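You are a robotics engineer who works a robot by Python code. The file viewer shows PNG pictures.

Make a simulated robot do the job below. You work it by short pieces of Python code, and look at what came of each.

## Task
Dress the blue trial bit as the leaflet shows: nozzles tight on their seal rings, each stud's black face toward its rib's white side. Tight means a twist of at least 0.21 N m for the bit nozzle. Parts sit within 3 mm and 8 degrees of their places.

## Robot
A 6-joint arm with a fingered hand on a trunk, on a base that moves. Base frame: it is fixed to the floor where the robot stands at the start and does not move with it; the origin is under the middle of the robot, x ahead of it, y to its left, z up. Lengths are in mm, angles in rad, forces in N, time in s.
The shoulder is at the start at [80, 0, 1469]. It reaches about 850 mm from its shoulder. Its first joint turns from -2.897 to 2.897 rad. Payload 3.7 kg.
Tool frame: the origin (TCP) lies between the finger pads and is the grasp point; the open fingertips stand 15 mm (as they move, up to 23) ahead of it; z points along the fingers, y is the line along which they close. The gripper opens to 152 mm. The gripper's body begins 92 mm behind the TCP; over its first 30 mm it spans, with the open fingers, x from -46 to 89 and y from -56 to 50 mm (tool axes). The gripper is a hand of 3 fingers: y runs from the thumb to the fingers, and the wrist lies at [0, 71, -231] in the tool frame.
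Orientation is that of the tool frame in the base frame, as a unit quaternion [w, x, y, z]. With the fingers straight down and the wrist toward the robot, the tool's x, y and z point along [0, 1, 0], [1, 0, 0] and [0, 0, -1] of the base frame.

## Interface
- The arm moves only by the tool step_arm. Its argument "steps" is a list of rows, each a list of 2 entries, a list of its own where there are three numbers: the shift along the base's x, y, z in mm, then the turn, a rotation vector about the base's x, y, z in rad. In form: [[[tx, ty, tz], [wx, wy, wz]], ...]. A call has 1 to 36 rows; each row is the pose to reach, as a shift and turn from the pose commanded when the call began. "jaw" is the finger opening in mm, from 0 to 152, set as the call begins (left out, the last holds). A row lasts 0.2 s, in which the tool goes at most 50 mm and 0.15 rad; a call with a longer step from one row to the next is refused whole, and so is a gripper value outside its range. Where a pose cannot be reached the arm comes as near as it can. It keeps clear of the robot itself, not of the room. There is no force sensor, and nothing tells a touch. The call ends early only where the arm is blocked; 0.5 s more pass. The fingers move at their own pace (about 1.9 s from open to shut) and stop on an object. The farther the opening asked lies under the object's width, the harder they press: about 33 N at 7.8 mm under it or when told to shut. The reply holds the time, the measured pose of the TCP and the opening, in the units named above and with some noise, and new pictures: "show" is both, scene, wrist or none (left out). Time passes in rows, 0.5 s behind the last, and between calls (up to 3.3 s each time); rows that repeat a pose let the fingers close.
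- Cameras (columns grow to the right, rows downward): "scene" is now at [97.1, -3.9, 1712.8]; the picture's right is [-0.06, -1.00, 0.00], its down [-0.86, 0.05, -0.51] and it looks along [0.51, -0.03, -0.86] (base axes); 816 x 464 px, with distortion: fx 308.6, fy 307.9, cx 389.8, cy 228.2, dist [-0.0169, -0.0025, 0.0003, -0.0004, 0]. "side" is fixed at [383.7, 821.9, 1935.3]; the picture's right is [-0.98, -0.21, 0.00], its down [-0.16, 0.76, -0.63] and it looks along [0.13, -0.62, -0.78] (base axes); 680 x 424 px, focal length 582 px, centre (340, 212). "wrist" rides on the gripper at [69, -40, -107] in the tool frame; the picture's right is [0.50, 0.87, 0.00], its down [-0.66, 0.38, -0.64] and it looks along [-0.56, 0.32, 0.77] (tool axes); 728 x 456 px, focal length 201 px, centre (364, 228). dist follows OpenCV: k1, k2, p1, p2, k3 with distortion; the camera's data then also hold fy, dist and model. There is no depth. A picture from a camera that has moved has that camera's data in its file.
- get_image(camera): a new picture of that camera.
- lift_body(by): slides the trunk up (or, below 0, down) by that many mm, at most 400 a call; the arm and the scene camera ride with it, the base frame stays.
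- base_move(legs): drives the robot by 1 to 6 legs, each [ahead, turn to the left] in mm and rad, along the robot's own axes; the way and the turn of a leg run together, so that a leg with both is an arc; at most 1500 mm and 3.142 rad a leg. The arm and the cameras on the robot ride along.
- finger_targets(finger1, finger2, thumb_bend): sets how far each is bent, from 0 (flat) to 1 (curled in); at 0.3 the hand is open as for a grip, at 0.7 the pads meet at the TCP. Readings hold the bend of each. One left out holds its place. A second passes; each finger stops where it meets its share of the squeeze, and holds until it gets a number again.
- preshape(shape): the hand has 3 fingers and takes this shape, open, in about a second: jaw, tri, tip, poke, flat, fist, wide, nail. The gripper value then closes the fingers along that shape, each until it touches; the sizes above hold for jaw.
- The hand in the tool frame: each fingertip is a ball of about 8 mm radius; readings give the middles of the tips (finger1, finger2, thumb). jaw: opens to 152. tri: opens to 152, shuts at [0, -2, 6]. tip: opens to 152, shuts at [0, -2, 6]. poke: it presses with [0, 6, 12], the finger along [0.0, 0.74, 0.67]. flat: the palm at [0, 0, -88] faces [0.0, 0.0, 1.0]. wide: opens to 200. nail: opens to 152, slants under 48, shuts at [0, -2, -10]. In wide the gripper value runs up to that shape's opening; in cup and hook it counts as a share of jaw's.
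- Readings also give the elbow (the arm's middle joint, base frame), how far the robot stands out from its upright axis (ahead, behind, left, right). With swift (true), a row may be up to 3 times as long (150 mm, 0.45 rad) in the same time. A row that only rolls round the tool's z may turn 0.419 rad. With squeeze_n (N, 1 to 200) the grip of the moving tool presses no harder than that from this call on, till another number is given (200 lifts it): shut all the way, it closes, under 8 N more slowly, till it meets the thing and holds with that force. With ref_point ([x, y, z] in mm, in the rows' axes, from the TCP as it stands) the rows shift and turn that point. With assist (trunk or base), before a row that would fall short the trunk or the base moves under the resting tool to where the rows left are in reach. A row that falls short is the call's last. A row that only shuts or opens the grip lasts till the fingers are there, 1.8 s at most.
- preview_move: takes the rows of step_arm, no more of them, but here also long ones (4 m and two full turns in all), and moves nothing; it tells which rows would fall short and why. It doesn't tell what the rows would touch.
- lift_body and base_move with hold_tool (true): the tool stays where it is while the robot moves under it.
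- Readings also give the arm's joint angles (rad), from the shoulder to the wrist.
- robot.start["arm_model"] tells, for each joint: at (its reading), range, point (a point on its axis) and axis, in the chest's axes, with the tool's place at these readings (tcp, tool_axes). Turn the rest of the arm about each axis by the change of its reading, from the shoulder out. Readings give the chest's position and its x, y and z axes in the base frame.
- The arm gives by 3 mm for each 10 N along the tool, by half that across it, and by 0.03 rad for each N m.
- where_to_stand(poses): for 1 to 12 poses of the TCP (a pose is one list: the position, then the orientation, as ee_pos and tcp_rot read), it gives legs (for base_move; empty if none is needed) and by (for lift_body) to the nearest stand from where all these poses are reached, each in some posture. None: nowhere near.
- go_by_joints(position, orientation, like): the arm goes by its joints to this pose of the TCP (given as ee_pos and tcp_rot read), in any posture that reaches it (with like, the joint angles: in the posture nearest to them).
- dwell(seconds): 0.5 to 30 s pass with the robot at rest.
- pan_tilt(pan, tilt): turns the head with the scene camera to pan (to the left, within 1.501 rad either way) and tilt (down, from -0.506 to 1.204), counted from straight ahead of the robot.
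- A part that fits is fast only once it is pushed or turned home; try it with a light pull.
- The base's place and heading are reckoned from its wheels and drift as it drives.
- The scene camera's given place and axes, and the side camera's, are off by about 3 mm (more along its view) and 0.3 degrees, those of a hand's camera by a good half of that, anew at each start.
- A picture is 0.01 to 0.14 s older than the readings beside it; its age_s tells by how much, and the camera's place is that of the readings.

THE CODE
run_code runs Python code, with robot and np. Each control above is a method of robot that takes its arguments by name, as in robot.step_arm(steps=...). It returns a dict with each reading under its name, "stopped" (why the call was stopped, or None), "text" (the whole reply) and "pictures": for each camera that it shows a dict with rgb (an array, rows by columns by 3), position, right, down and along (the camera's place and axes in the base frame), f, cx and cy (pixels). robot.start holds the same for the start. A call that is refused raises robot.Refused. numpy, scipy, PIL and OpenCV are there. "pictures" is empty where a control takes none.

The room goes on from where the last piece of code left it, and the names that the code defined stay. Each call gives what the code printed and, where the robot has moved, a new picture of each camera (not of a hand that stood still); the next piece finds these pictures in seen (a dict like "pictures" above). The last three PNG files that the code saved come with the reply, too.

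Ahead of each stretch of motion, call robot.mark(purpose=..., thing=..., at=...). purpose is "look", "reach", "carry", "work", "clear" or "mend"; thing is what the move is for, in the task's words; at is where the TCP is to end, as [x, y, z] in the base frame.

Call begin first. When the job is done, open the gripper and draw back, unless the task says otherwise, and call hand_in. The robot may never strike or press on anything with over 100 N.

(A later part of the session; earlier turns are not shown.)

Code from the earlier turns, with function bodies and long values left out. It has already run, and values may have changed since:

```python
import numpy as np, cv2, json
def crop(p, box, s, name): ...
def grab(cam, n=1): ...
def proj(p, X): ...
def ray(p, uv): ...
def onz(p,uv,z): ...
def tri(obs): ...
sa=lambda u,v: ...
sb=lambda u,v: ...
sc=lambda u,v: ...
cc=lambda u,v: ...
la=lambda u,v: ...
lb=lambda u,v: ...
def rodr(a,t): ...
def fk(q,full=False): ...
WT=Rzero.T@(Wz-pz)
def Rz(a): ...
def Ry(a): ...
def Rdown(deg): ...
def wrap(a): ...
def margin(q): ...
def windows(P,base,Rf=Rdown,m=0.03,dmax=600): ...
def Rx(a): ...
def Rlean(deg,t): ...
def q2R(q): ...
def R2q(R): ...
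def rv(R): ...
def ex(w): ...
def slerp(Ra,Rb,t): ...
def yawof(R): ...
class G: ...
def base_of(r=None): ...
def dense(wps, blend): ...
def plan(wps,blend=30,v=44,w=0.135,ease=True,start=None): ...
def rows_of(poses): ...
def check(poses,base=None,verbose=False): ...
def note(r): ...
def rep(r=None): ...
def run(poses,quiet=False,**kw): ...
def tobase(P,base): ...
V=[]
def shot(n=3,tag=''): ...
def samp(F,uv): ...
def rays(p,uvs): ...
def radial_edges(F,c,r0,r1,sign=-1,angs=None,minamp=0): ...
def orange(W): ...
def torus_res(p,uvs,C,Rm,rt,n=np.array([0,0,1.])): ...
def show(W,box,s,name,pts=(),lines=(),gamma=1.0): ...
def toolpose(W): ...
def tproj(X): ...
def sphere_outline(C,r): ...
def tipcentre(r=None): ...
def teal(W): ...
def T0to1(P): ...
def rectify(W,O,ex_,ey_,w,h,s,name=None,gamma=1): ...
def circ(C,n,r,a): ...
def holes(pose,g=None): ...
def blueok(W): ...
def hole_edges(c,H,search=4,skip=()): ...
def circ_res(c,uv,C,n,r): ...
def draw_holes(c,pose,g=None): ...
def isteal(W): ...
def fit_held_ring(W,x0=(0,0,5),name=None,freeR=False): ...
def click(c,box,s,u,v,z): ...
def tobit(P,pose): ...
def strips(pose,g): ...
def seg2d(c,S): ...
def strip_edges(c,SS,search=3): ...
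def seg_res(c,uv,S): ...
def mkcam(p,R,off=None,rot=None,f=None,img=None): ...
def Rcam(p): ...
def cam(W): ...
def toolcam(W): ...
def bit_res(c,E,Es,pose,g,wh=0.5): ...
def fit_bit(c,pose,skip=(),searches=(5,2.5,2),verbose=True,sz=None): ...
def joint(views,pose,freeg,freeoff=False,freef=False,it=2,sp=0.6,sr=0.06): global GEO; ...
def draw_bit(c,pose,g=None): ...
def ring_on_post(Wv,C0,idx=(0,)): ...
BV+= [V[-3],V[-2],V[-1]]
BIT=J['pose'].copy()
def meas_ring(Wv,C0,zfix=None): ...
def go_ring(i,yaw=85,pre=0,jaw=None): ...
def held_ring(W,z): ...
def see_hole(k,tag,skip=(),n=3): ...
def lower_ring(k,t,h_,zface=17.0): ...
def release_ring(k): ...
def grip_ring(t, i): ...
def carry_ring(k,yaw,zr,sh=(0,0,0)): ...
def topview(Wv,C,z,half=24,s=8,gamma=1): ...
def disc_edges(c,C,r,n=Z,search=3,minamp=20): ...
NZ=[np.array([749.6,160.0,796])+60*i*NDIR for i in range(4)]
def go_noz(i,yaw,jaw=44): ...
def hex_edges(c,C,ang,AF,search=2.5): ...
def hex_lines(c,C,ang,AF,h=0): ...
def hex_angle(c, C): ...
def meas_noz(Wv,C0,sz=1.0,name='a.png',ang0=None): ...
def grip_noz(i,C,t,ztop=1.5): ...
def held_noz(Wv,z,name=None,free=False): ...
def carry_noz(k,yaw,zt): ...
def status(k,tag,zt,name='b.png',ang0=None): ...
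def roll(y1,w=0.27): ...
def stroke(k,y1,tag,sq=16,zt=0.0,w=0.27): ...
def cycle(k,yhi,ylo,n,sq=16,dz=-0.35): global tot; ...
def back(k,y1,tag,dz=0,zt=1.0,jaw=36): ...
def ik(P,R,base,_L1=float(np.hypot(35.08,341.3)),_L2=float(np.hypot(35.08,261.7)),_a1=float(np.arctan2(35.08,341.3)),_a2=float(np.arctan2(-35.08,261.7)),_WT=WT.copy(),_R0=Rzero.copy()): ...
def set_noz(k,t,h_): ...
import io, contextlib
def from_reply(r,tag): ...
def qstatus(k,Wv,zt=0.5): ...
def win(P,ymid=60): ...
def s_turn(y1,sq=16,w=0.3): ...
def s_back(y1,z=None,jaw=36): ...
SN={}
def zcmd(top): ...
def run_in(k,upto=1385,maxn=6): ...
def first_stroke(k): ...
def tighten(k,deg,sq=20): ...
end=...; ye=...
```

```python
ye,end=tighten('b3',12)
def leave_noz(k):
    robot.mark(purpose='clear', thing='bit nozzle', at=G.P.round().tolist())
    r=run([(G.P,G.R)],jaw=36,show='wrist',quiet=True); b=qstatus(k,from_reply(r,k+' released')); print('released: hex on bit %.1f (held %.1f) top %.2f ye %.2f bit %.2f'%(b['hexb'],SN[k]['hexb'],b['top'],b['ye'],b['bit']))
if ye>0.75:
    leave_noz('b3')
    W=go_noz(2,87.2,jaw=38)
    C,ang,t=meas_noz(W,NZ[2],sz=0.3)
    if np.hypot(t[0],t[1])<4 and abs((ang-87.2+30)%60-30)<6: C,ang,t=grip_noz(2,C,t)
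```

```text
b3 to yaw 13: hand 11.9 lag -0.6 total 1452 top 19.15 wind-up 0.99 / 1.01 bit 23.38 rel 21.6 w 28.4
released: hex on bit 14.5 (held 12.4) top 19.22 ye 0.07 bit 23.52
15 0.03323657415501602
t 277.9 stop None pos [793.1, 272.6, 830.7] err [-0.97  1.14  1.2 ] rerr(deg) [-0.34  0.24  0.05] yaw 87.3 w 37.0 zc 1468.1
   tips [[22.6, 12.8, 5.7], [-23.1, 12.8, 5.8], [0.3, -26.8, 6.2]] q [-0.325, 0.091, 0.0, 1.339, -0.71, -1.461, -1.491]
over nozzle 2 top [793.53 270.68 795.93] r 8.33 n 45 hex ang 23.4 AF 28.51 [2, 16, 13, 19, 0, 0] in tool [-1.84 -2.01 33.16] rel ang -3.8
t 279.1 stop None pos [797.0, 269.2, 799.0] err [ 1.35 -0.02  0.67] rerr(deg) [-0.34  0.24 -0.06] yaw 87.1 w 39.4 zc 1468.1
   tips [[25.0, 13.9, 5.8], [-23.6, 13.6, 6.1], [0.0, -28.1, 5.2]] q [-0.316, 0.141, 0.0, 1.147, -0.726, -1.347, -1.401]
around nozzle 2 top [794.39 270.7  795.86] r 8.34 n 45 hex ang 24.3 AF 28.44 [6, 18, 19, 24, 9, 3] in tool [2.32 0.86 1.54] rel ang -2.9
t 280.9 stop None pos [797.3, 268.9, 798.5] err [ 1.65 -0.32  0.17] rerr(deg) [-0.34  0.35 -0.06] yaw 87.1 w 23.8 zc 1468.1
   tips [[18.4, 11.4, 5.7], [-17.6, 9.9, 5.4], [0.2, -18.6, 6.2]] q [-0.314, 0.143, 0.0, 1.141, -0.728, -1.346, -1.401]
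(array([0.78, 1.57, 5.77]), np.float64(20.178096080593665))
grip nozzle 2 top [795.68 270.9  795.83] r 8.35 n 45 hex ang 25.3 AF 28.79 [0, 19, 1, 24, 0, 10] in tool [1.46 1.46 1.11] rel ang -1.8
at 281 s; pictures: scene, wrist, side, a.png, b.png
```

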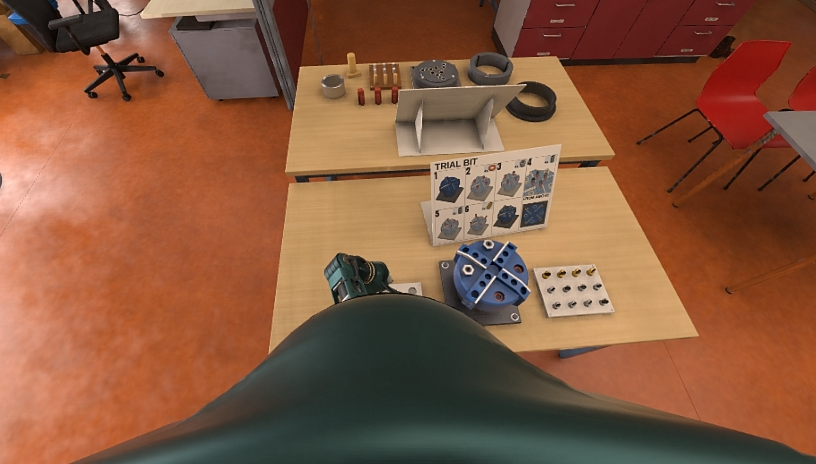

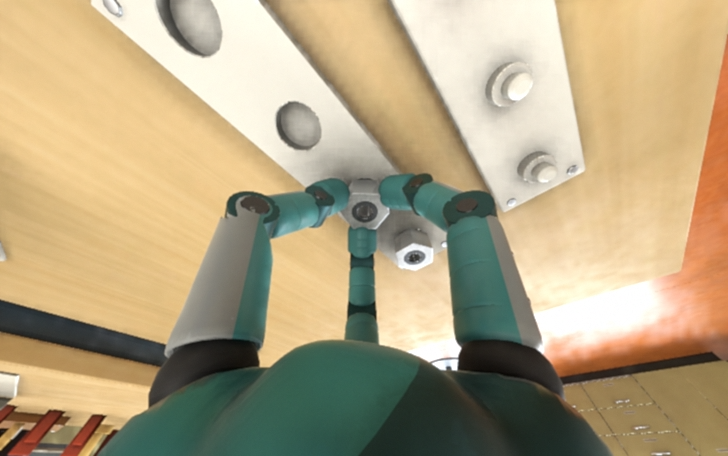

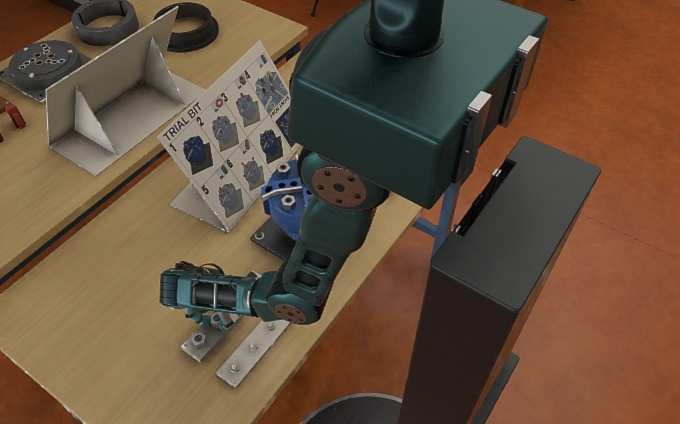

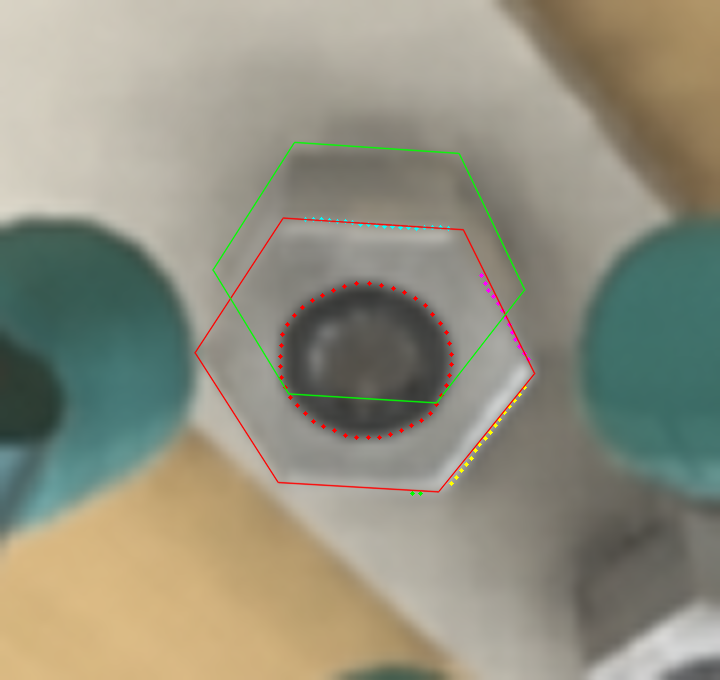

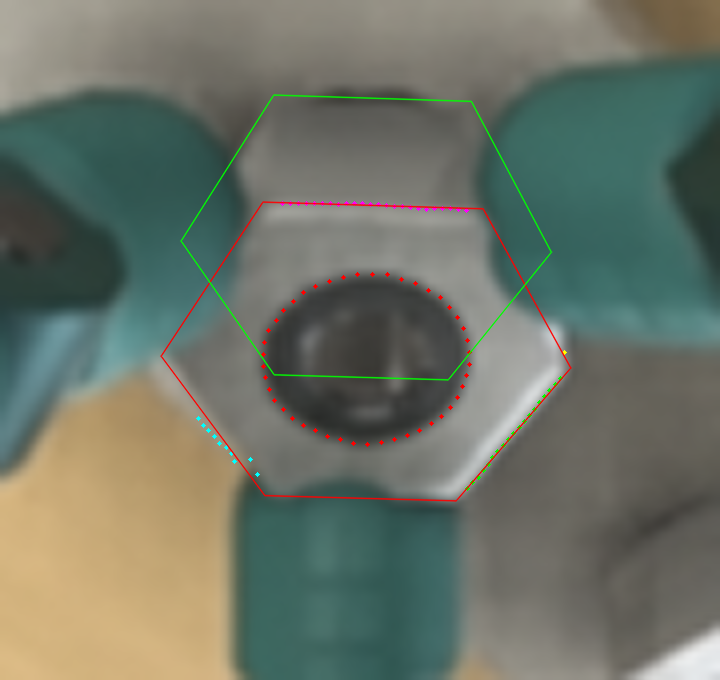

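```python
def carry_noz(k,yaw,zt,h0=(0,0)):
    B=holes(BIT)[k][0]; T=B+[0.3,0.8,41.0]-Rdown(yaw)@np.array([h0[0],h0[1],0]); robot.mark(purpose='carry', thing='bit nozzle', at=(B+[0,0,26]).round().tolist())
    P=G.P.copy(); y0=yawof(G.R)
    ps=plan([(P+[0,0,17],G.R,9),(np.array([P[0],P[1]-5,1002]),Rdown(y0)),(np.array([T[0],T[1],1004]),Rdown(yaw)),(T,Rdown(yaw),12)],blend=[0,45,22,0])
    m=check(ps); print(len(ps),m); assert m>0.025
    run(ps); t,Wv,po=see_hole(k,'nozzle over '+k,(k,)); h_,ang=held_noz(Wv,zt,'b.png'); BV.append(Wv)
    show(Wv,(270,130,460,290),5,'a.png',lines=draw_bit(cam(Wv),po),gamma=0.75); return t,h_
def first_stroke(k,h_):
    robot.mark(purpose='work', thing='bit nozzle', at=G.P.round().tolist())
    a=qstatus(k,V[-1]); B=holes(BIT)[k][0]; P=np.array([B[0]+0.3,B[1]+0.8,G.P[2]+0.5]); lo,hi=win(P); lo+=2; y0=yawof(G.R); hh=np.array([h_[0],h_[1],0])*0.8
    ps=plan([(P-Rdown(y)@hh,Rdown(y)) for y in np.linspace(y0,lo,5)[1:]],w=0.145,blend=0); assert check(ps)>0.015
    r=run(ps,show='wrist'); b=qstatus(k,from_reply(r,k+' first')); hand=a['yaw']-b['yaw']; lag=(hand-(a['hexb']-b['hexb'])+25)%60-25
    SN[k]=dict(tot=hand-lag,hexb=b['hexb'],axis=P); print(a,b,SN[k],sep='\n')
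def s_back(y1,P,jaw=36):
    y0=yawof(G.R); Rm=Rdown(y0+7.5)
    ps=[(G.P,G.R),(P,Rm)]+plan([(P,Rdown(y1))],w=0.34,start=(P,Rm)); assert check(ps)>0.015
    return run(ps,jaw=jaw,show='wrist',quiet=True)
def run_in(k,upto=1450,maxn=6):
    S=SN[k]
    for n in range(maxn):
        P=S['axis'].copy(); P[2]=zcmd(25.2-S['tot']/240); lo,hi=win(P); left=upto-S['tot']
        last=left<=hi-lo-4
        r=s_back(hi,P); a=qstatus(k,from_reply(r,k+' back'))
        S['tot']+=(S['hexb']-a['hexb']+30)%60-30; left=upto-S['tot']
        if last: y1=max(lo,hi-left-2)
        else: y1=max(lo,hi-(1392-S['tot']))
        r=s_turn(y1,sq=20 if last else 16,w=0.14 if last else 0.3); b=qstatus(k,from_reply(r,k+' stroke')); hand=a['yaw']-b['yaw']; lag=(hand-(a['hexb']-b['hexb'])+25)%60-25
        S['tot']+=hand-lag; S['hexb']=b['hexb']; S['ye']=b['ye']
        print('t %.0f %s %d..%d back: top %.2f t %s | hand %.1f lag %.1f total %.0f top %.2f ye %.2f bit %.2f t %s w %.1f'%(r['clock'],k,hi,y1,a['top'],a['t'].round(1),hand,lag,S['tot'],b['top'],b['ye'],b['bit'],b['t'].round(1),r['grip_width']))
        if last or r['stopped'] or b['ye']>0.45 or abs(lag)>18 or b['miss']>1: print('STOP'); return False
    return True
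t,h_=carry_noz('b2',97,1.1,(1.2,1.2))
if np.linalg.norm(t[:2]-h_[:2])<3.5: t,h_,ang,top=set_noz('b2',t,h_)
```

```text
18 0.10440589264488898
t 284.9 stop None pos [638.9, -101.7, 975.9] err [ 0.75 -2.33  0.96] rerr(deg) [-0.01  0.11 -0.35] yaw 96.7 w 24.1 zc 1468.1
   tips [[17.2, 10.6, 6.1], [-17.6, 9.9, 5.4], [0.3, -18.1, 5.1]] q [0.813, 0.387, 0.0, 1.468, -0.178, -1.176, -2.876]
bit [662.58 -32.43 933.99] ang 23.38 rms 0.21 n 159 250
nozzle over b2 b2 in tool [ 2.69  1.51 40.82] | pose err [ 0.72 -0.98 -0.12] [-0.27 -0.04 -0.26]
nozzle over b2 top [637.75 -99.02 973.72] r 8.39 n 45 hex ang 36.0 AF 28.81 [0, 18, 0, 24, 0, 16] in tool [0.97 1.46 1.09] rel ang -0.8
t 286.1 stop None pos [636.9, -100.4, 960.4] err [ 0.45 -0.79  2.49] rerr(deg) [-0.12  0.11 -0.35] yaw 96.7 w 24.1 zc 1469.1
   tips [[17.6, 10.6, 4.3], [-17.6, 9.9, 5.4], [0.3, -18.1, 5.1]] q [0.817, 0.38, 0.0, 1.421, -0.182, -1.121, -2.869]
bit [663.38 -32.2  934.01] ang 23.45 rms 0.25 n 193 280
nozzle in b2 b2 in tool [ 0.67  1.66 26.77] | pose err [ 1.38 -1.    2.88] [-0.27  0.07 -0.21]
nozzle in b2 top [636.64 -99.36 960.27] r 8.36 n 45 hex ang 34.9 AF 28.73 [0, 18, 0, 24, 0, 16] in tool [1.03 1.38 0.51] rel ang -1.9
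   top over face: by size 26.26, by axis 25.76 (miss 0.02); hex on bit 11.4; bit ang 23.45
at 286 s; pictures: scene, wrist, side, a.png, b.png
```

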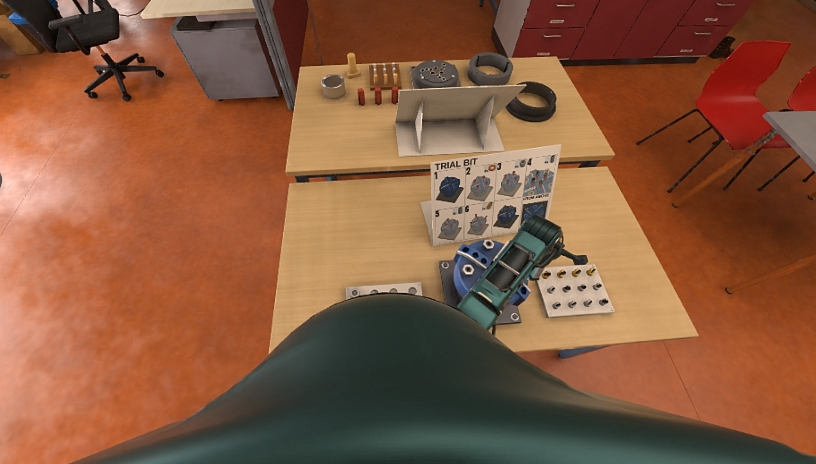

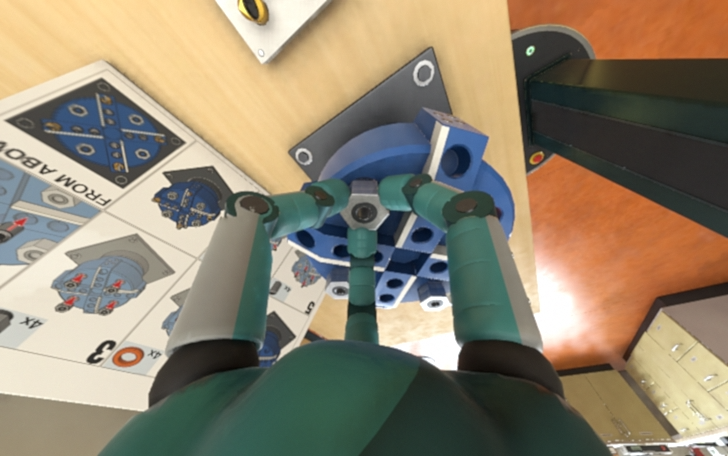

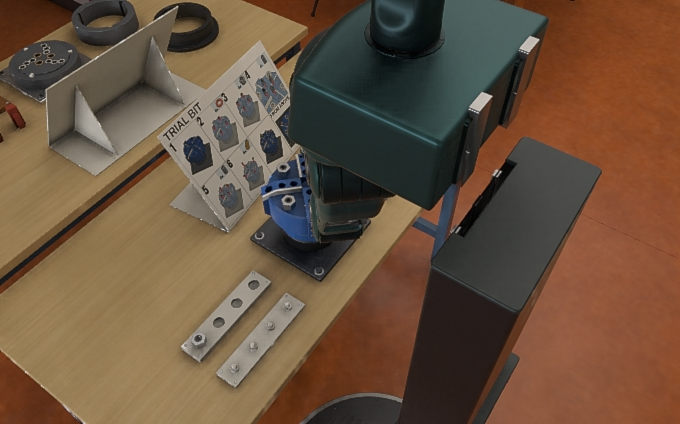

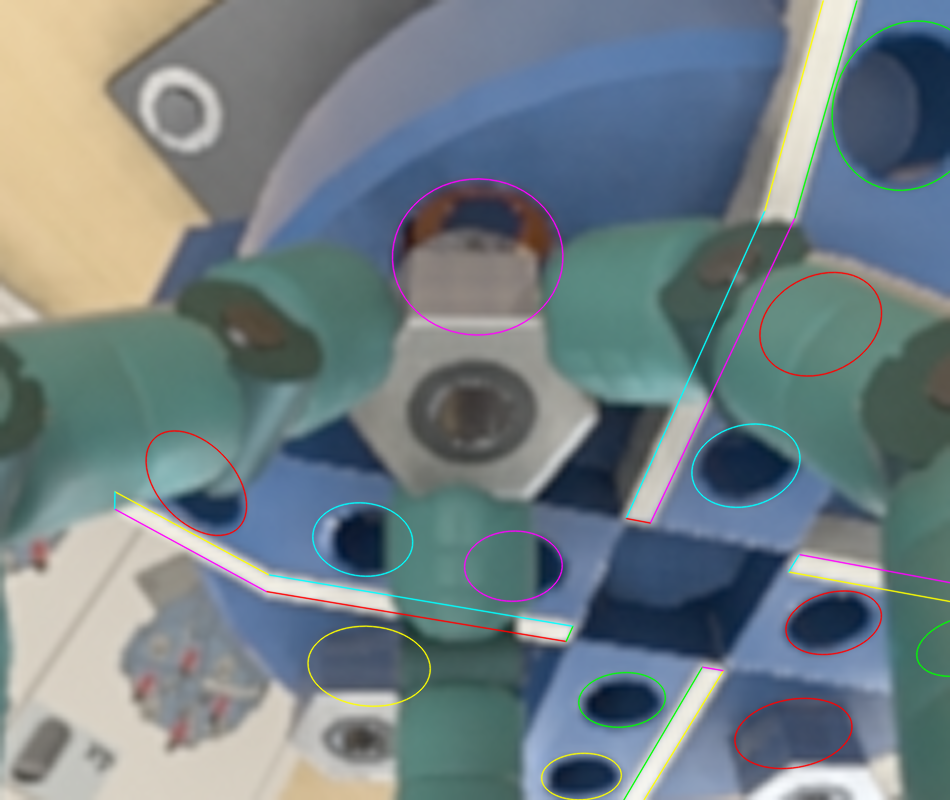

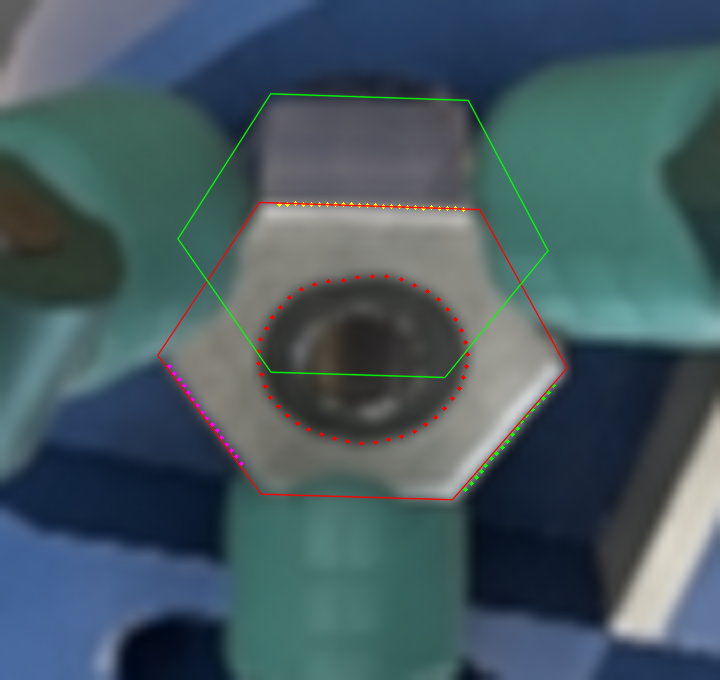

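```python
first_stroke('b2',h_)
ok=run_in('b2',maxn=14)
```

```text
t 289.4 stop None pos [635.6, -100.7, 960.2] err [ 0.01 -1.75  1.79] rerr(deg) [ 0.12  0.4  -0.3 ] yaw -10.3 w 24.2 zc 1469.0
   tips [[17.6, 10.6, 4.3], [-17.6, 9.9, 5.4], [0.3, -18.1, 5.1]] q [0.737, 0.834, 0.0, 0.581, -0.574, -1.834, -0.976]
{'t': array([ 0.63,  1.68, 26.8 ]), 'hexb': np.float64(11.426923131664108), 'ang': np.float64(34.874786115248696), 'top': np.float64(25.729120010407428), 'yaw': np.float64(96.79067700334319), 'ye': np.float64(-0.2095662351195749), 'bit': np.float64(23.44786298358459), 'miss': np.float64(0.014875544765152078)}
{'t': array([ 0.43,  1.59, 26.09]), 'hexb': np.float64(24.325342076112204), 'ang': np.float64(47.63122458114546), 'top': np.float64(24.74429869814537), 'yaw': np.float64(-10.354769168260995), 'ye': np.float64(-0.35484250649303084), 'bit': np.float64(23.305882505033257), 'miss': np.float64(0.16799704508401023)}
{'tot': np.float64(107.10158105555189), 'hexb': np.float64(24.325342076112204), 'axis': array([636.82, -98.33, 958.41])}
t 296 b2 101..-13 back: top 24.92 t [ 0.3 -0.3 26.5] | hand 114.0 lag 1.3 total 219 top 24.33 ye -0.14 bit 23.41 t [-0.2  0.4 25. ] w 24.7
t 302 b2 101..-15 back: top 24.71 t [ 0.9  0.7 26. ] | hand 116.0 lag -3.0 total 338 top 23.83 ye -0.06 bit 23.36 t [ 0.6  0.7 24.2] w 25.1
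t 308 b2 101..-15 back: top 24.22 t [ 0.5 -0.3 24.4] | hand 116.1 lag -2.7 total 457 top 23.37 ye -0.17 bit 23.35 t [-0.2 -0.3 23.3] w 25.0
t 314 b2 101..-15 back: top 23.28 t [-0.9  0.5 24.6] | hand 116.3 lag -3.0 total 576 top 22.88 ye -0.40 bit 23.33 t [-0.5  0.3 23. ] w 26.5
t 319 b2 101..-14 back: top 23.29 t [ 0.1 -0.5 24.3] | hand 115.3 lag -3.0 total 694 top 22.36 ye -0.29 bit 23.38 t [-0.1  0.1 22.8] w 27.5
t 325 b2 101..-14 back: top 22.77 t [ 0.6 -0.4 23.8] | hand 115.2 lag -4.2 total 813 top 21.79 ye -0.39 bit 23.35 t [ 0.  -0.1 22.4] w 27.1
t 331 b2 101..-14 back: top 22.27 t [-0.6 -0.2 22.5] | hand 115.1 lag -3.8 total 933 top 21.23 ye 0.03 bit 23.39 t [-0.4  0.1 20.8] w 25.4
t 336 b2 101..-12 back: top 21.86 t [-0.2 -0.1 22.5] | hand 113.4 lag -3.7 total 1050 top 20.80 ye -0.32 bit 23.41 t [-0.5 -0.2 20.7] w 27.5
t 342 b2 101..-15 back: top 21.11 t [-0.7  0.4 22.5] | hand 116.2 lag -5.1 total 1172 top 20.34 ye -0.10 bit 23.43 t [-0.5  0.4 20.9] w 26.0
t 348 b2 101..-13 back: top 20.46 t [-0.6 -0.  22.9] | hand 114.2 lag -4.0 total 1290 top 19.64 ye -0.32 bit 23.37 t [-0.3  0.1 20.7] w 27.4
t 353 b2 101..0 back: top 20.29 t [-0.2 -0.6 22.9] | hand 100.9 lag -4.2 total 1396 top 19.61 ye 0.08 bit 23.39 t [-0.7  0.2 21.7] w 26.7
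t 359 b2 101..43 back: top 19.68 t [-0.3 -0.7 22.9] | hand 56.2 lag 21.4 total 1430 top 19.65 ye 0.72 bit 23.36 t [ 0.1 -0.5 21.6] w 25.8
STOP
at 359 s; pictures: scene, wrist, side
```

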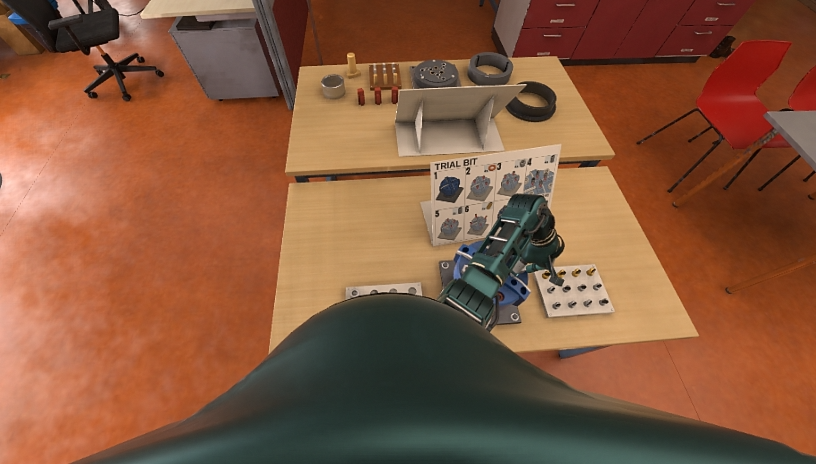

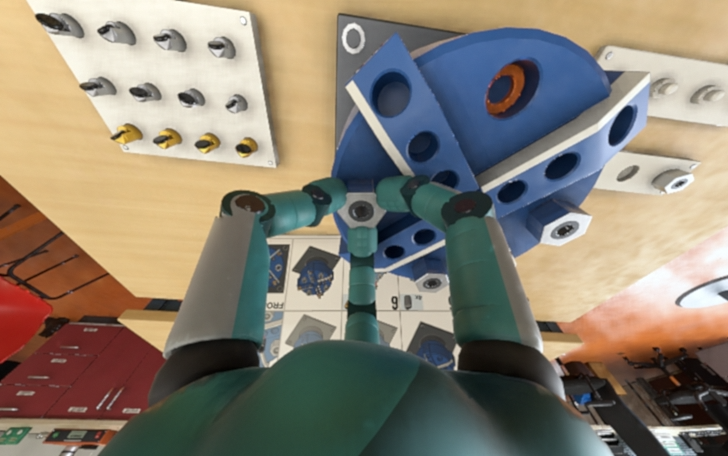

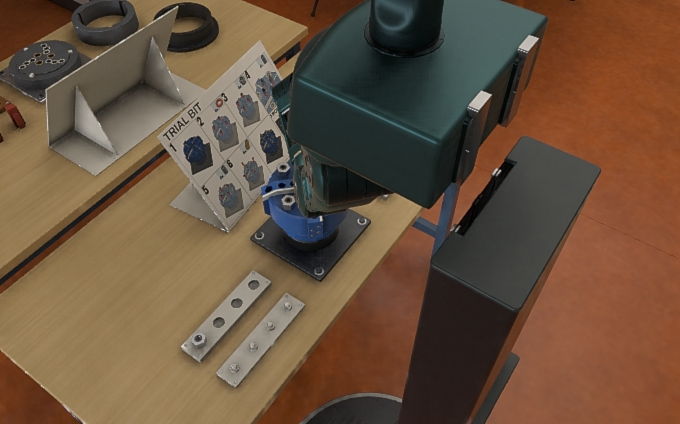

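```python
ye,end=tighten('b2',26)
n=0
while ye<0.85 and not end and n<2: ye,end=tighten('b2',12); n+=1
```

```text
b2 to yaw 18: hand 25.9 lag 8.0 total 1448 top 19.54 wind-up 0.86 / 0.83 bit 23.46 rel 8.4 w 25.6
b2 to yaw 6: hand 11.8 lag 2.4 total 1457 top 19.51 wind-up 1.06 / 1.08 bit 23.27 rel 10.6 w 25.6
at 361 s; pictures: scene, wrist, side
```

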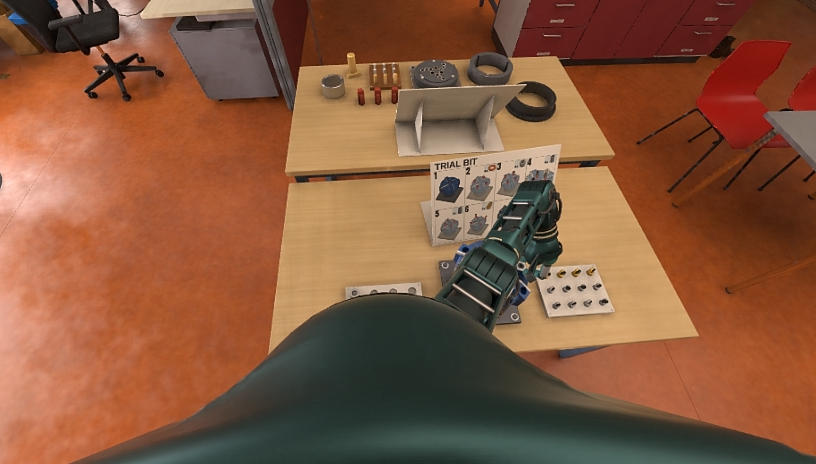

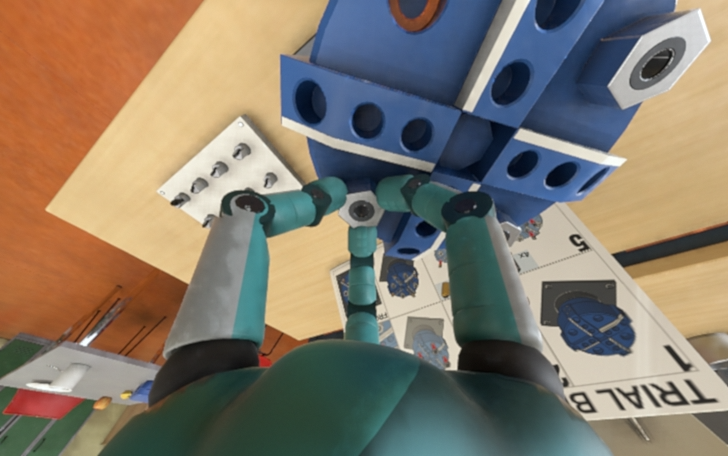

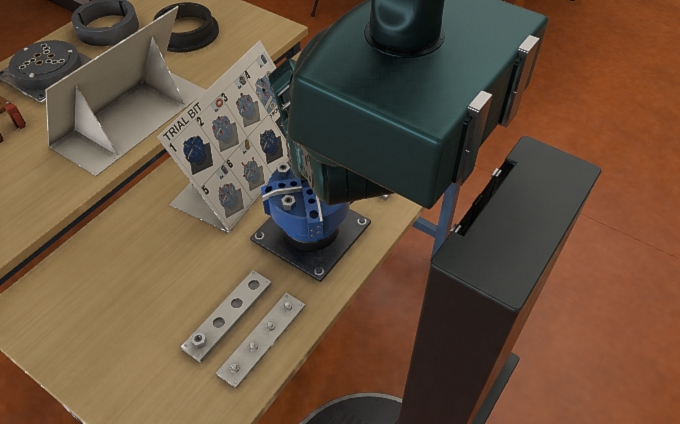

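```python
def grip_noz(i,C,t,ztop=1.5,ang=None):
    Cw=0.6*C+0.4*NZ[i]; T=Cw+[0,0,ztop]-np.array([0.2,-0.7,-0.6]); y=yawof(G.R)
    if ang is not None: y+=(ang-y+30)%60-30
    run(plan([(T,Rdown(y))],v=13),jaw=40)
    Wv=shot(2,'around nozzle %d'%i); C2,ang,t2=meas_noz(Wv,C,sz=0.3,name=None)
    run([(G.P,G.R)],jaw=0,squeeze_n=16)
    Wv=shot(3,'grip nozzle %d'%i); print(tipcentre()); return meas_noz(Wv,C2,sz=0.3,name='b.png')
leave_noz('b2')
W=go_noz(3,126,jaw=38)
C,ang,t=meas_noz(W,NZ[3],sz=0.3)
if np.hypot(t[0],t[1])<4 and abs((ang-126+30)%60-30)<8: C,ang,t=grip_noz(3,C,t,ang=ang)
```

```text
released: hex on bit 55.5 (held 54.4) top 19.38 ye -0.02 bit 23.27
21 0.09114935375498279
t 368.2 stop None pos [819.7, 326.9, 829.6] err [ 3.4  -0.29  0.1 ] rerr(deg) [-0.51  0.08  0.  ] yaw 126.0 w 38.8 zc 1468.9
   tips [[23.7, 14.2, 5.9], [-24.0, 14.3, 7.1], [-0.7, -27.0, 6.8]] q [-0.461, 0.03, 0.0, 1.408, -0.661, -1.122, -1.927]
over nozzle 3 top [816.29 326.61 796.04] r 8.37 n 45 hex ang 8.3 AF 28.99 [17, 17, 4, 0, 20, 4] in tool [ 2.2  -0.15 32.86] rel ang 2.3
t 369.4 stop None pos [818.3, 326.5, 798.7] err [ 2.21 -1.04  0.58] rerr(deg) [-0.51  0.07 -0.28] yaw 128.1 w 40.3 zc 1468.9
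   tips [[25.1, 14.1, 6.4], [-24.0, 14.3, 7.1], [-0.1, -28.8, 6.3]] q [-0.456, 0.052, 0.0, 1.257, -0.696, -0.998, -1.871]
around nozzle 3 top [815.75 327.04 796.16] r 8.41 n 45 hex ang 7.9 AF 28.86 [19, 7, 18, 16, 24, 8] in tool [ 0.7  -1.25  2.23] rel ang -0.1
t 370.6 stop None pos [818.1, 326.1, 797.7] err [ 2.01 -1.44 -0.42] rerr(deg) [-0.4   0.1  -0.28] yaw 128.1 w 25.0 zc 1468.9
   tips [[17.7, 10.0, 5.7], [-15.9, 9.0, 7.0], [-0.1, -19.9, 6.4]] q [-0.456, 0.054, 0.0, 1.255, -0.696, -0.997, -1.869]
(array([ 1.2 , -0.42,  6.37]), np.float64(19.52022478232053))
grip nozzle 3 top [814.81 327.44 796.25] r 8.39 n 45 hex ang 8.8 AF 28.94 [19, 0, 19, 0, 24, 0] in tool [ 1.14 -0.07  1.14] rel ang 0.8
at 371 s; pictures: scene, wrist, side, a.png, b.png
```

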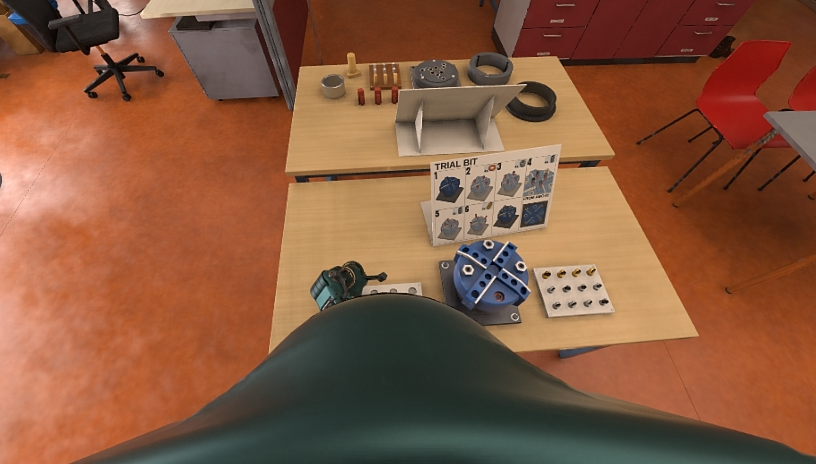

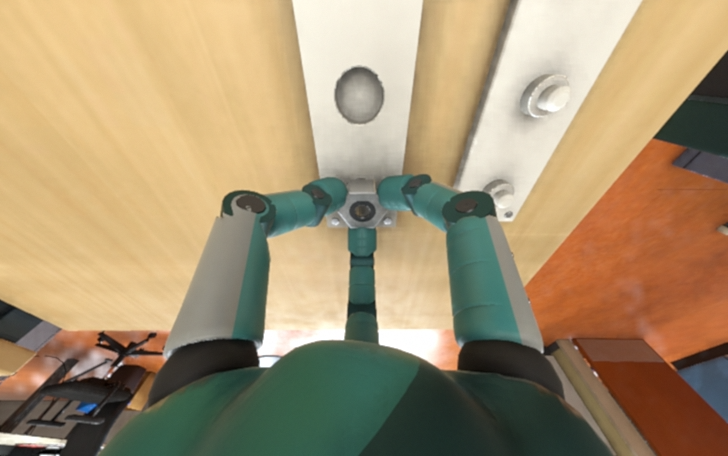

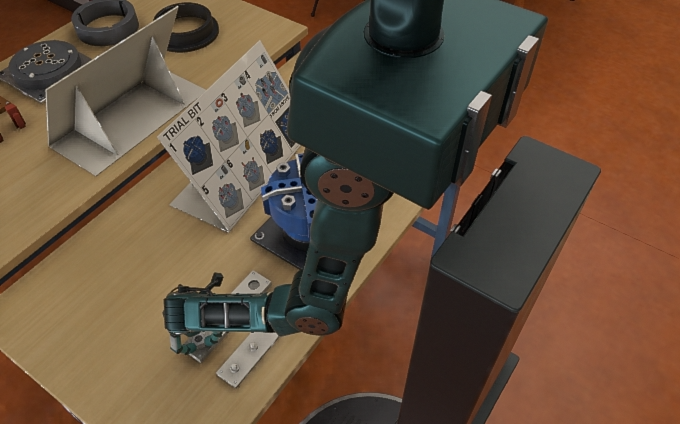

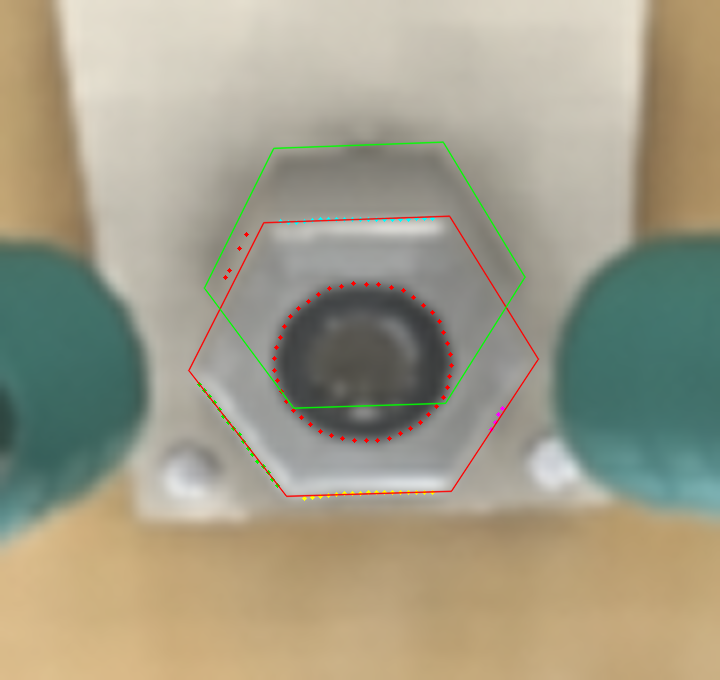

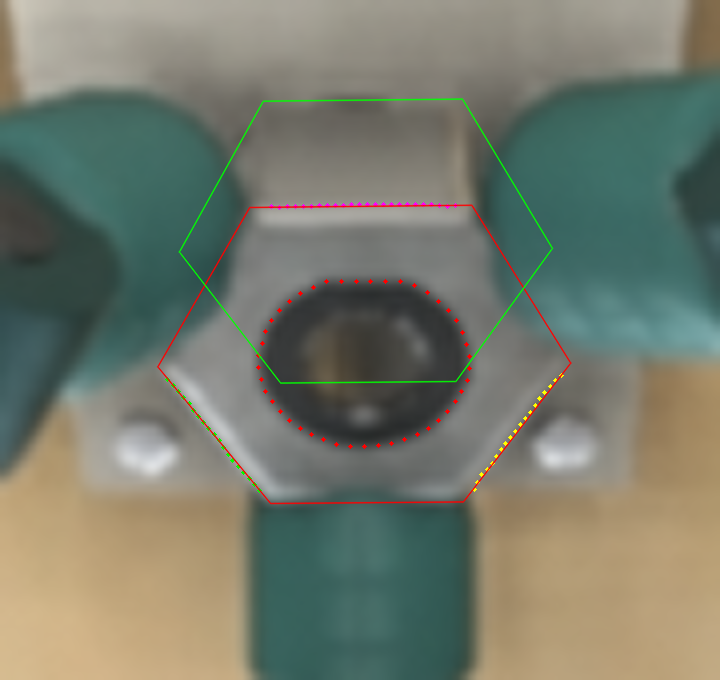

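```python
t,h_=carry_noz('b1',96,1.1,(0.9,0.0))
if np.linalg.norm(t[:2]-h_[:2])<3.5: t,h_,ang,top=set_noz('b1',t,h_)
```

```text
18 0.08996681875595325
t 374.7 stop None pos [598.1, -6.5, 973.2] err [ 0.83 -1.72 -1.74] rerr(deg) [-0.36  0.33  0.07] yaw 96.1 w 23.9 zc 1468.9
   tips [[16.9, 10.3, 5.3], [-15.9, 9.0, 7.0], [-0.1, -19.9, 6.4]] q [0.819, 0.087, 0.0, 1.89, -0.182, -1.297, -2.894]
bit [662.68 -31.41 933.74] ang 23.41 rms 0.21 n 202 325
nozzle over b1 b1 in tool [ 1.69  1.02 38.98] | pose err [ 0.45 -0.61 -2.22] [-0.54  0.3  -0.09]
nozzle over b1 top [596.99  -5.84 971.62] r 8.36 n 45 hex ang 35.8 AF 28.57 [0, 18, 0, 24, 0, 18] in tool [ 0.77 -0.36  1.11] rel ang -0.1
t 376.1 stop None pos [597.4, -5.6, 959.1] err [ 1.27 -1.95 -0.66] rerr(deg) [-0.7   0.19  0.07] yaw 96.1 w 24.2 zc 1469.0
   tips [[16.9, 10.3, 5.3], [-16.3, 9.7, 4.2], [-0.1, -19.9, 6.4]] q [0.82, 0.073, 0.0, 1.857, -0.183, -1.244, -2.885]
bit [663.45 -32.37 933.59] ang 23.37 rms 0.21 n 188 304
nozzle in b1 b1 in tool [ 0.86 -0.04 26.39] | pose err [ 1.36 -1.75  0.22] [-0.65  0.26 -0.08]
nozzle in b1 top [596.58  -6.08 959.41] r 8.36 n 45 hex ang 35.8 AF 28.61 [0, 17, 0, 24, 0, 19] in tool [ 0.98 -0.58  0.58] rel ang -0.2
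   top over face: by size 25.82, by axis 25.69 (miss 0.24); hex on bit 12.4; bit ang 23.37
at 376 s; pictures: scene, wrist, side, a.png, b.png
```

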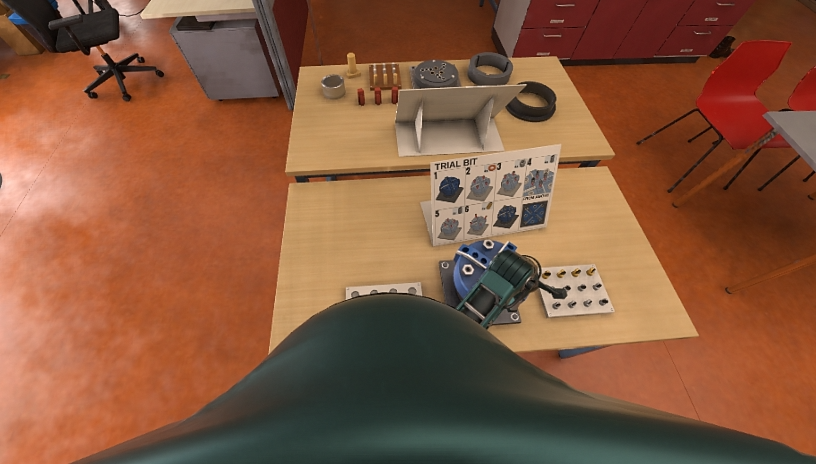

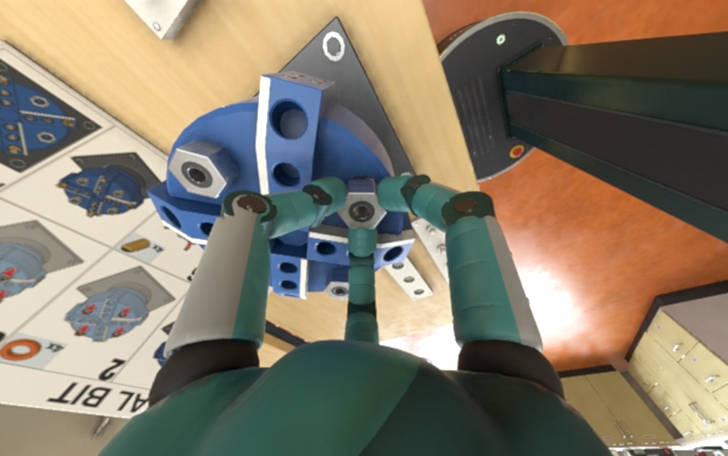

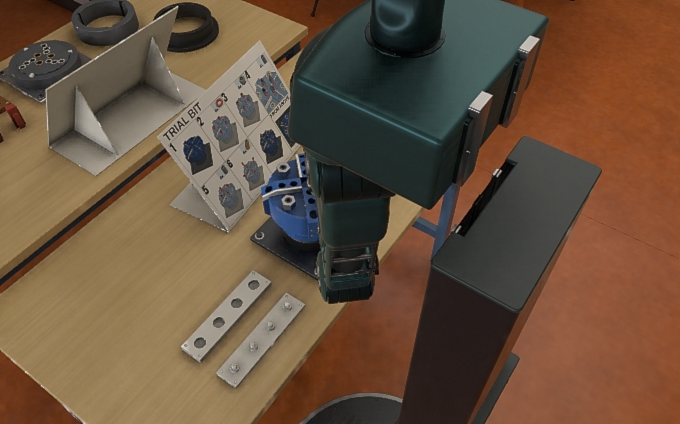

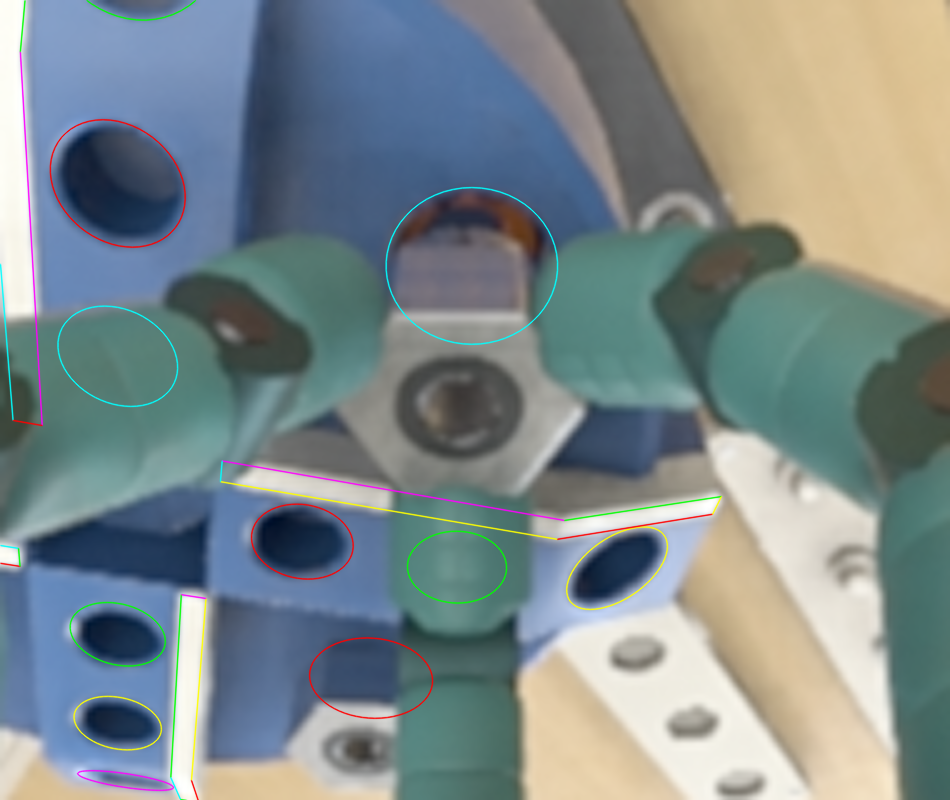

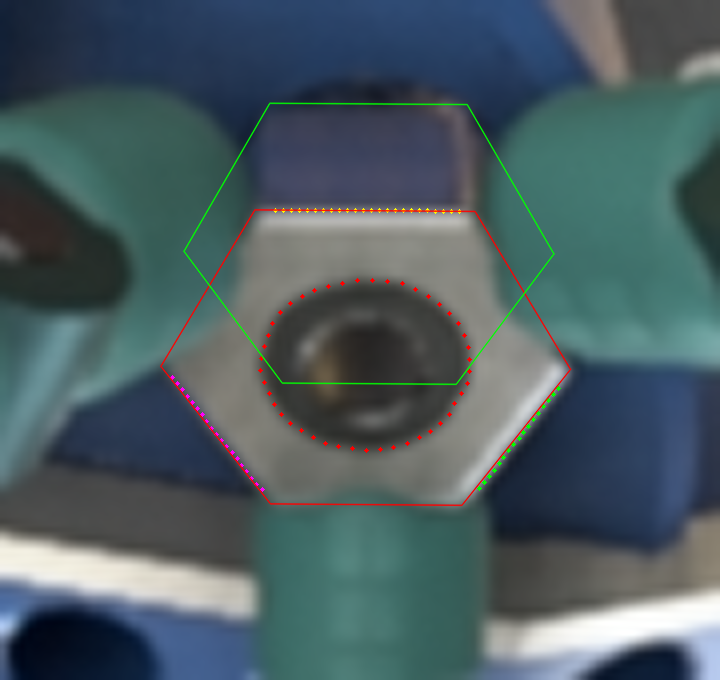

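```python
def first_stroke(k,h_):
    robot.mark(purpose='work', thing='bit nozzle', at=G.P.round().tolist())
    a=qstatus(k,V[-1]); B=holes(BIT)[k][0]; P=np.array([B[0]+0.1,B[1]+0.9,958.4]); lo,hi=win(P); lo+=2; y0=yawof(G.R); hh=np.array([h_[0],h_[1],0])*0.8
    ps=plan([(P-Rdown(y)@hh,Rdown(y)) for y in np.linspace(y0,lo,5)[1:]],w=0.145,blend=0); assert check(ps)>0.015
    r=run(ps,show='wrist'); b=qstatus(k,from_reply(r,k+' first')); hand=a['yaw']-b['yaw']; lag=(hand-(a['hexb']-b['hexb'])+25)%60-25
    SN[k]=dict(tot=hand-lag,hexb=b['hexb'],axis=P); print(a,b,SN[k],sep='\n')
first_stroke('b1',h_)
ok=run_in('b1',upto=1456,maxn=18)
```

```text
t 379.0 stop None pos [597.3, -6.9, 960.7] err [ 0.52 -1.44  2.3 ] rerr(deg) [ 0.04  0.41 -0.13] yaw 10.9 w 24.2 zc 1468.6
   tips [[16.9, 10.3, 5.3], [-16.4, 8.2, 6.6], [-0.1, -19.9, 6.4]] q [0.695, 0.328, 0.0, 1.499, -0.735, -1.963, -1.518]
{'t': array([ 0.85, -0.04, 26.4 ]), 'hexb': np.float64(12.396771830630893), 'ang': np.float64(35.76864642753783), 'top': np.float64(25.68710141191798), 'yaw': np.float64(95.917797360378), 'ye': np.float64(-0.08399694781577981), 'bit': np.float64(23.371874596906938), 'miss': np.float64(0.23722072977325295)}
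{'t': array([ 0.62, -0.08, 26.26]), 'hexb': np.float64(48.1839255748342), 'ang': np.float64(11.375820547789688), 'top': np.float64(25.52963407525681), 'yaw': np.float64(10.855734025832652), 'ye': np.float64(-0.14548718396444435), 'bit': np.float64(23.191894972955488), 'miss': np.float64(0.01237127832910925)}
{'tot': np.float64(84.21284625579669), 'hexb': np.float64(48.1839255748342), 'axis': array([596.18,  -4.78, 958.4 ])}
t 385 b1 99..10 back: top 25.32 t [ 0.4 -0.1 25.6] | hand 89.3 lag 12.6 total 161 top 25.21 ye -0.17 bit 23.32 t [-0.2  0.1 24.9] w 27.6
t 390 b1 99..10 back: top 25.01 t [ 0.6 -0.5 24.8] | hand 88.9 lag -3.3 total 254 top 24.76 ye 0.16 bit 23.43 t [ 0.2 -0.5 24.6] w 26.2
t 395 b1 99..10 back: top 24.63 t [ 0.3 -0.3 25.6] | hand 89.7 lag 6.7 total 336 top 24.47 ye -0.55 bit 23.25 t [-0.4 -0.3 24.9] w 25.9
t 401 b1 99..9 back: top 24.28 t [ 1.  -0.4 25.3] | hand 90.0 lag -4.4 total 431 top 24.10 ye -0.09 bit 23.33 t [ 0.6  0.3 24.7] w 27.1
t 406 b1 99..9 back: top 23.83 t [ 0.1 -0.8 23.6] | hand 90.0 lag 3.4 total 517 top 23.64 ye -0.23 bit 23.30 t [-0.3 -0.1 23. ] w 25.7
t 413 b1 99..9 back: top 23.40 t [ 0.6  0.7 23.3] | hand 89.9 lag -4.2 total 611 top 23.20 ye 0.02 bit 23.43 t [ 0.2  0.6 23. ] w 28.8
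t 419 b1 99..9 back: top 23.02 t [-0.3  0.4 23.2] | hand 89.6 lag 3.2 total 697 top 22.98 ye 0.00 bit 23.21 t [ 0.   0.  22.7] w 26.9
t 424 b1 99..9 back: top 22.76 t [-0.3 -0.2 23. ] | hand 89.6 lag -4.4 total 791 top 22.55 ye 0.17 bit 23.42 t [-0.2 -0.  22.1] w 26.2
t 430 b1 99..9 back: top 22.34 t [ 0.  -0.3 22.6] | hand 90.4 lag 5.1 total 875 top 22.26 ye -0.69 bit 23.25 t [-0.  -0.1 22.1] w 24.8
t 436 b1 99..9 back: top 21.99 t [ 0.5  0.4 22.3] | hand 89.8 lag -4.8 total 970 top 21.77 ye 0.18 bit 23.43 t [-0.   0.5 21.4] w 27.5
t 441 b1 99..9 back: top 21.57 t [ 0.9 -0.3 22.6] | hand 90.6 lag 3.7 total 1057 top 21.38 ye -0.63 bit 23.06 t [ 0.8 -0.2 21.5] w 25.5
t 448 b1 99..9 back: top 21.21 t [ 0.1  0.9 22.4] | hand 89.6 lag -4.5 total 1151 top 21.06 ye 0.08 bit 23.32 t [ 0.   0.4 21.3] w 26.2
t 454 b1 99..9 back: top 20.83 t [-0.1  0.6 22.1] | hand 90.3 lag 3.7 total 1237 top 20.81 ye -0.33 bit 23.06 t [ 0.5  0.1 20.4] w 25.5
t 459 b1 99..9 back: top 20.50 t [-0.   0.4 22.6] | hand 89.9 lag -3.4 total 1331 top 20.25 ye -0.04 bit 23.08 t [-0.   0.  21.1] w 25.6
t 464 b1 99..37 back: top 20.12 t [ 0.  -0.2 21.5] | hand 61.4 lag 3.5 total 1388 top 20.01 ye 0.01 bit 23.31 t [-0.2  0.2 20.8] w 24.6
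t 471 b1 99..27 back: top 19.83 t [ 0.1  0.1 22.4] | hand 70.4 lag 14.7 total 1442 top 19.89 ye 0.90 bit 23.42 t [-0.3  0.1 21.6] w 24.1
STOP
at 471 s; pictures: scene, wrist, side
```

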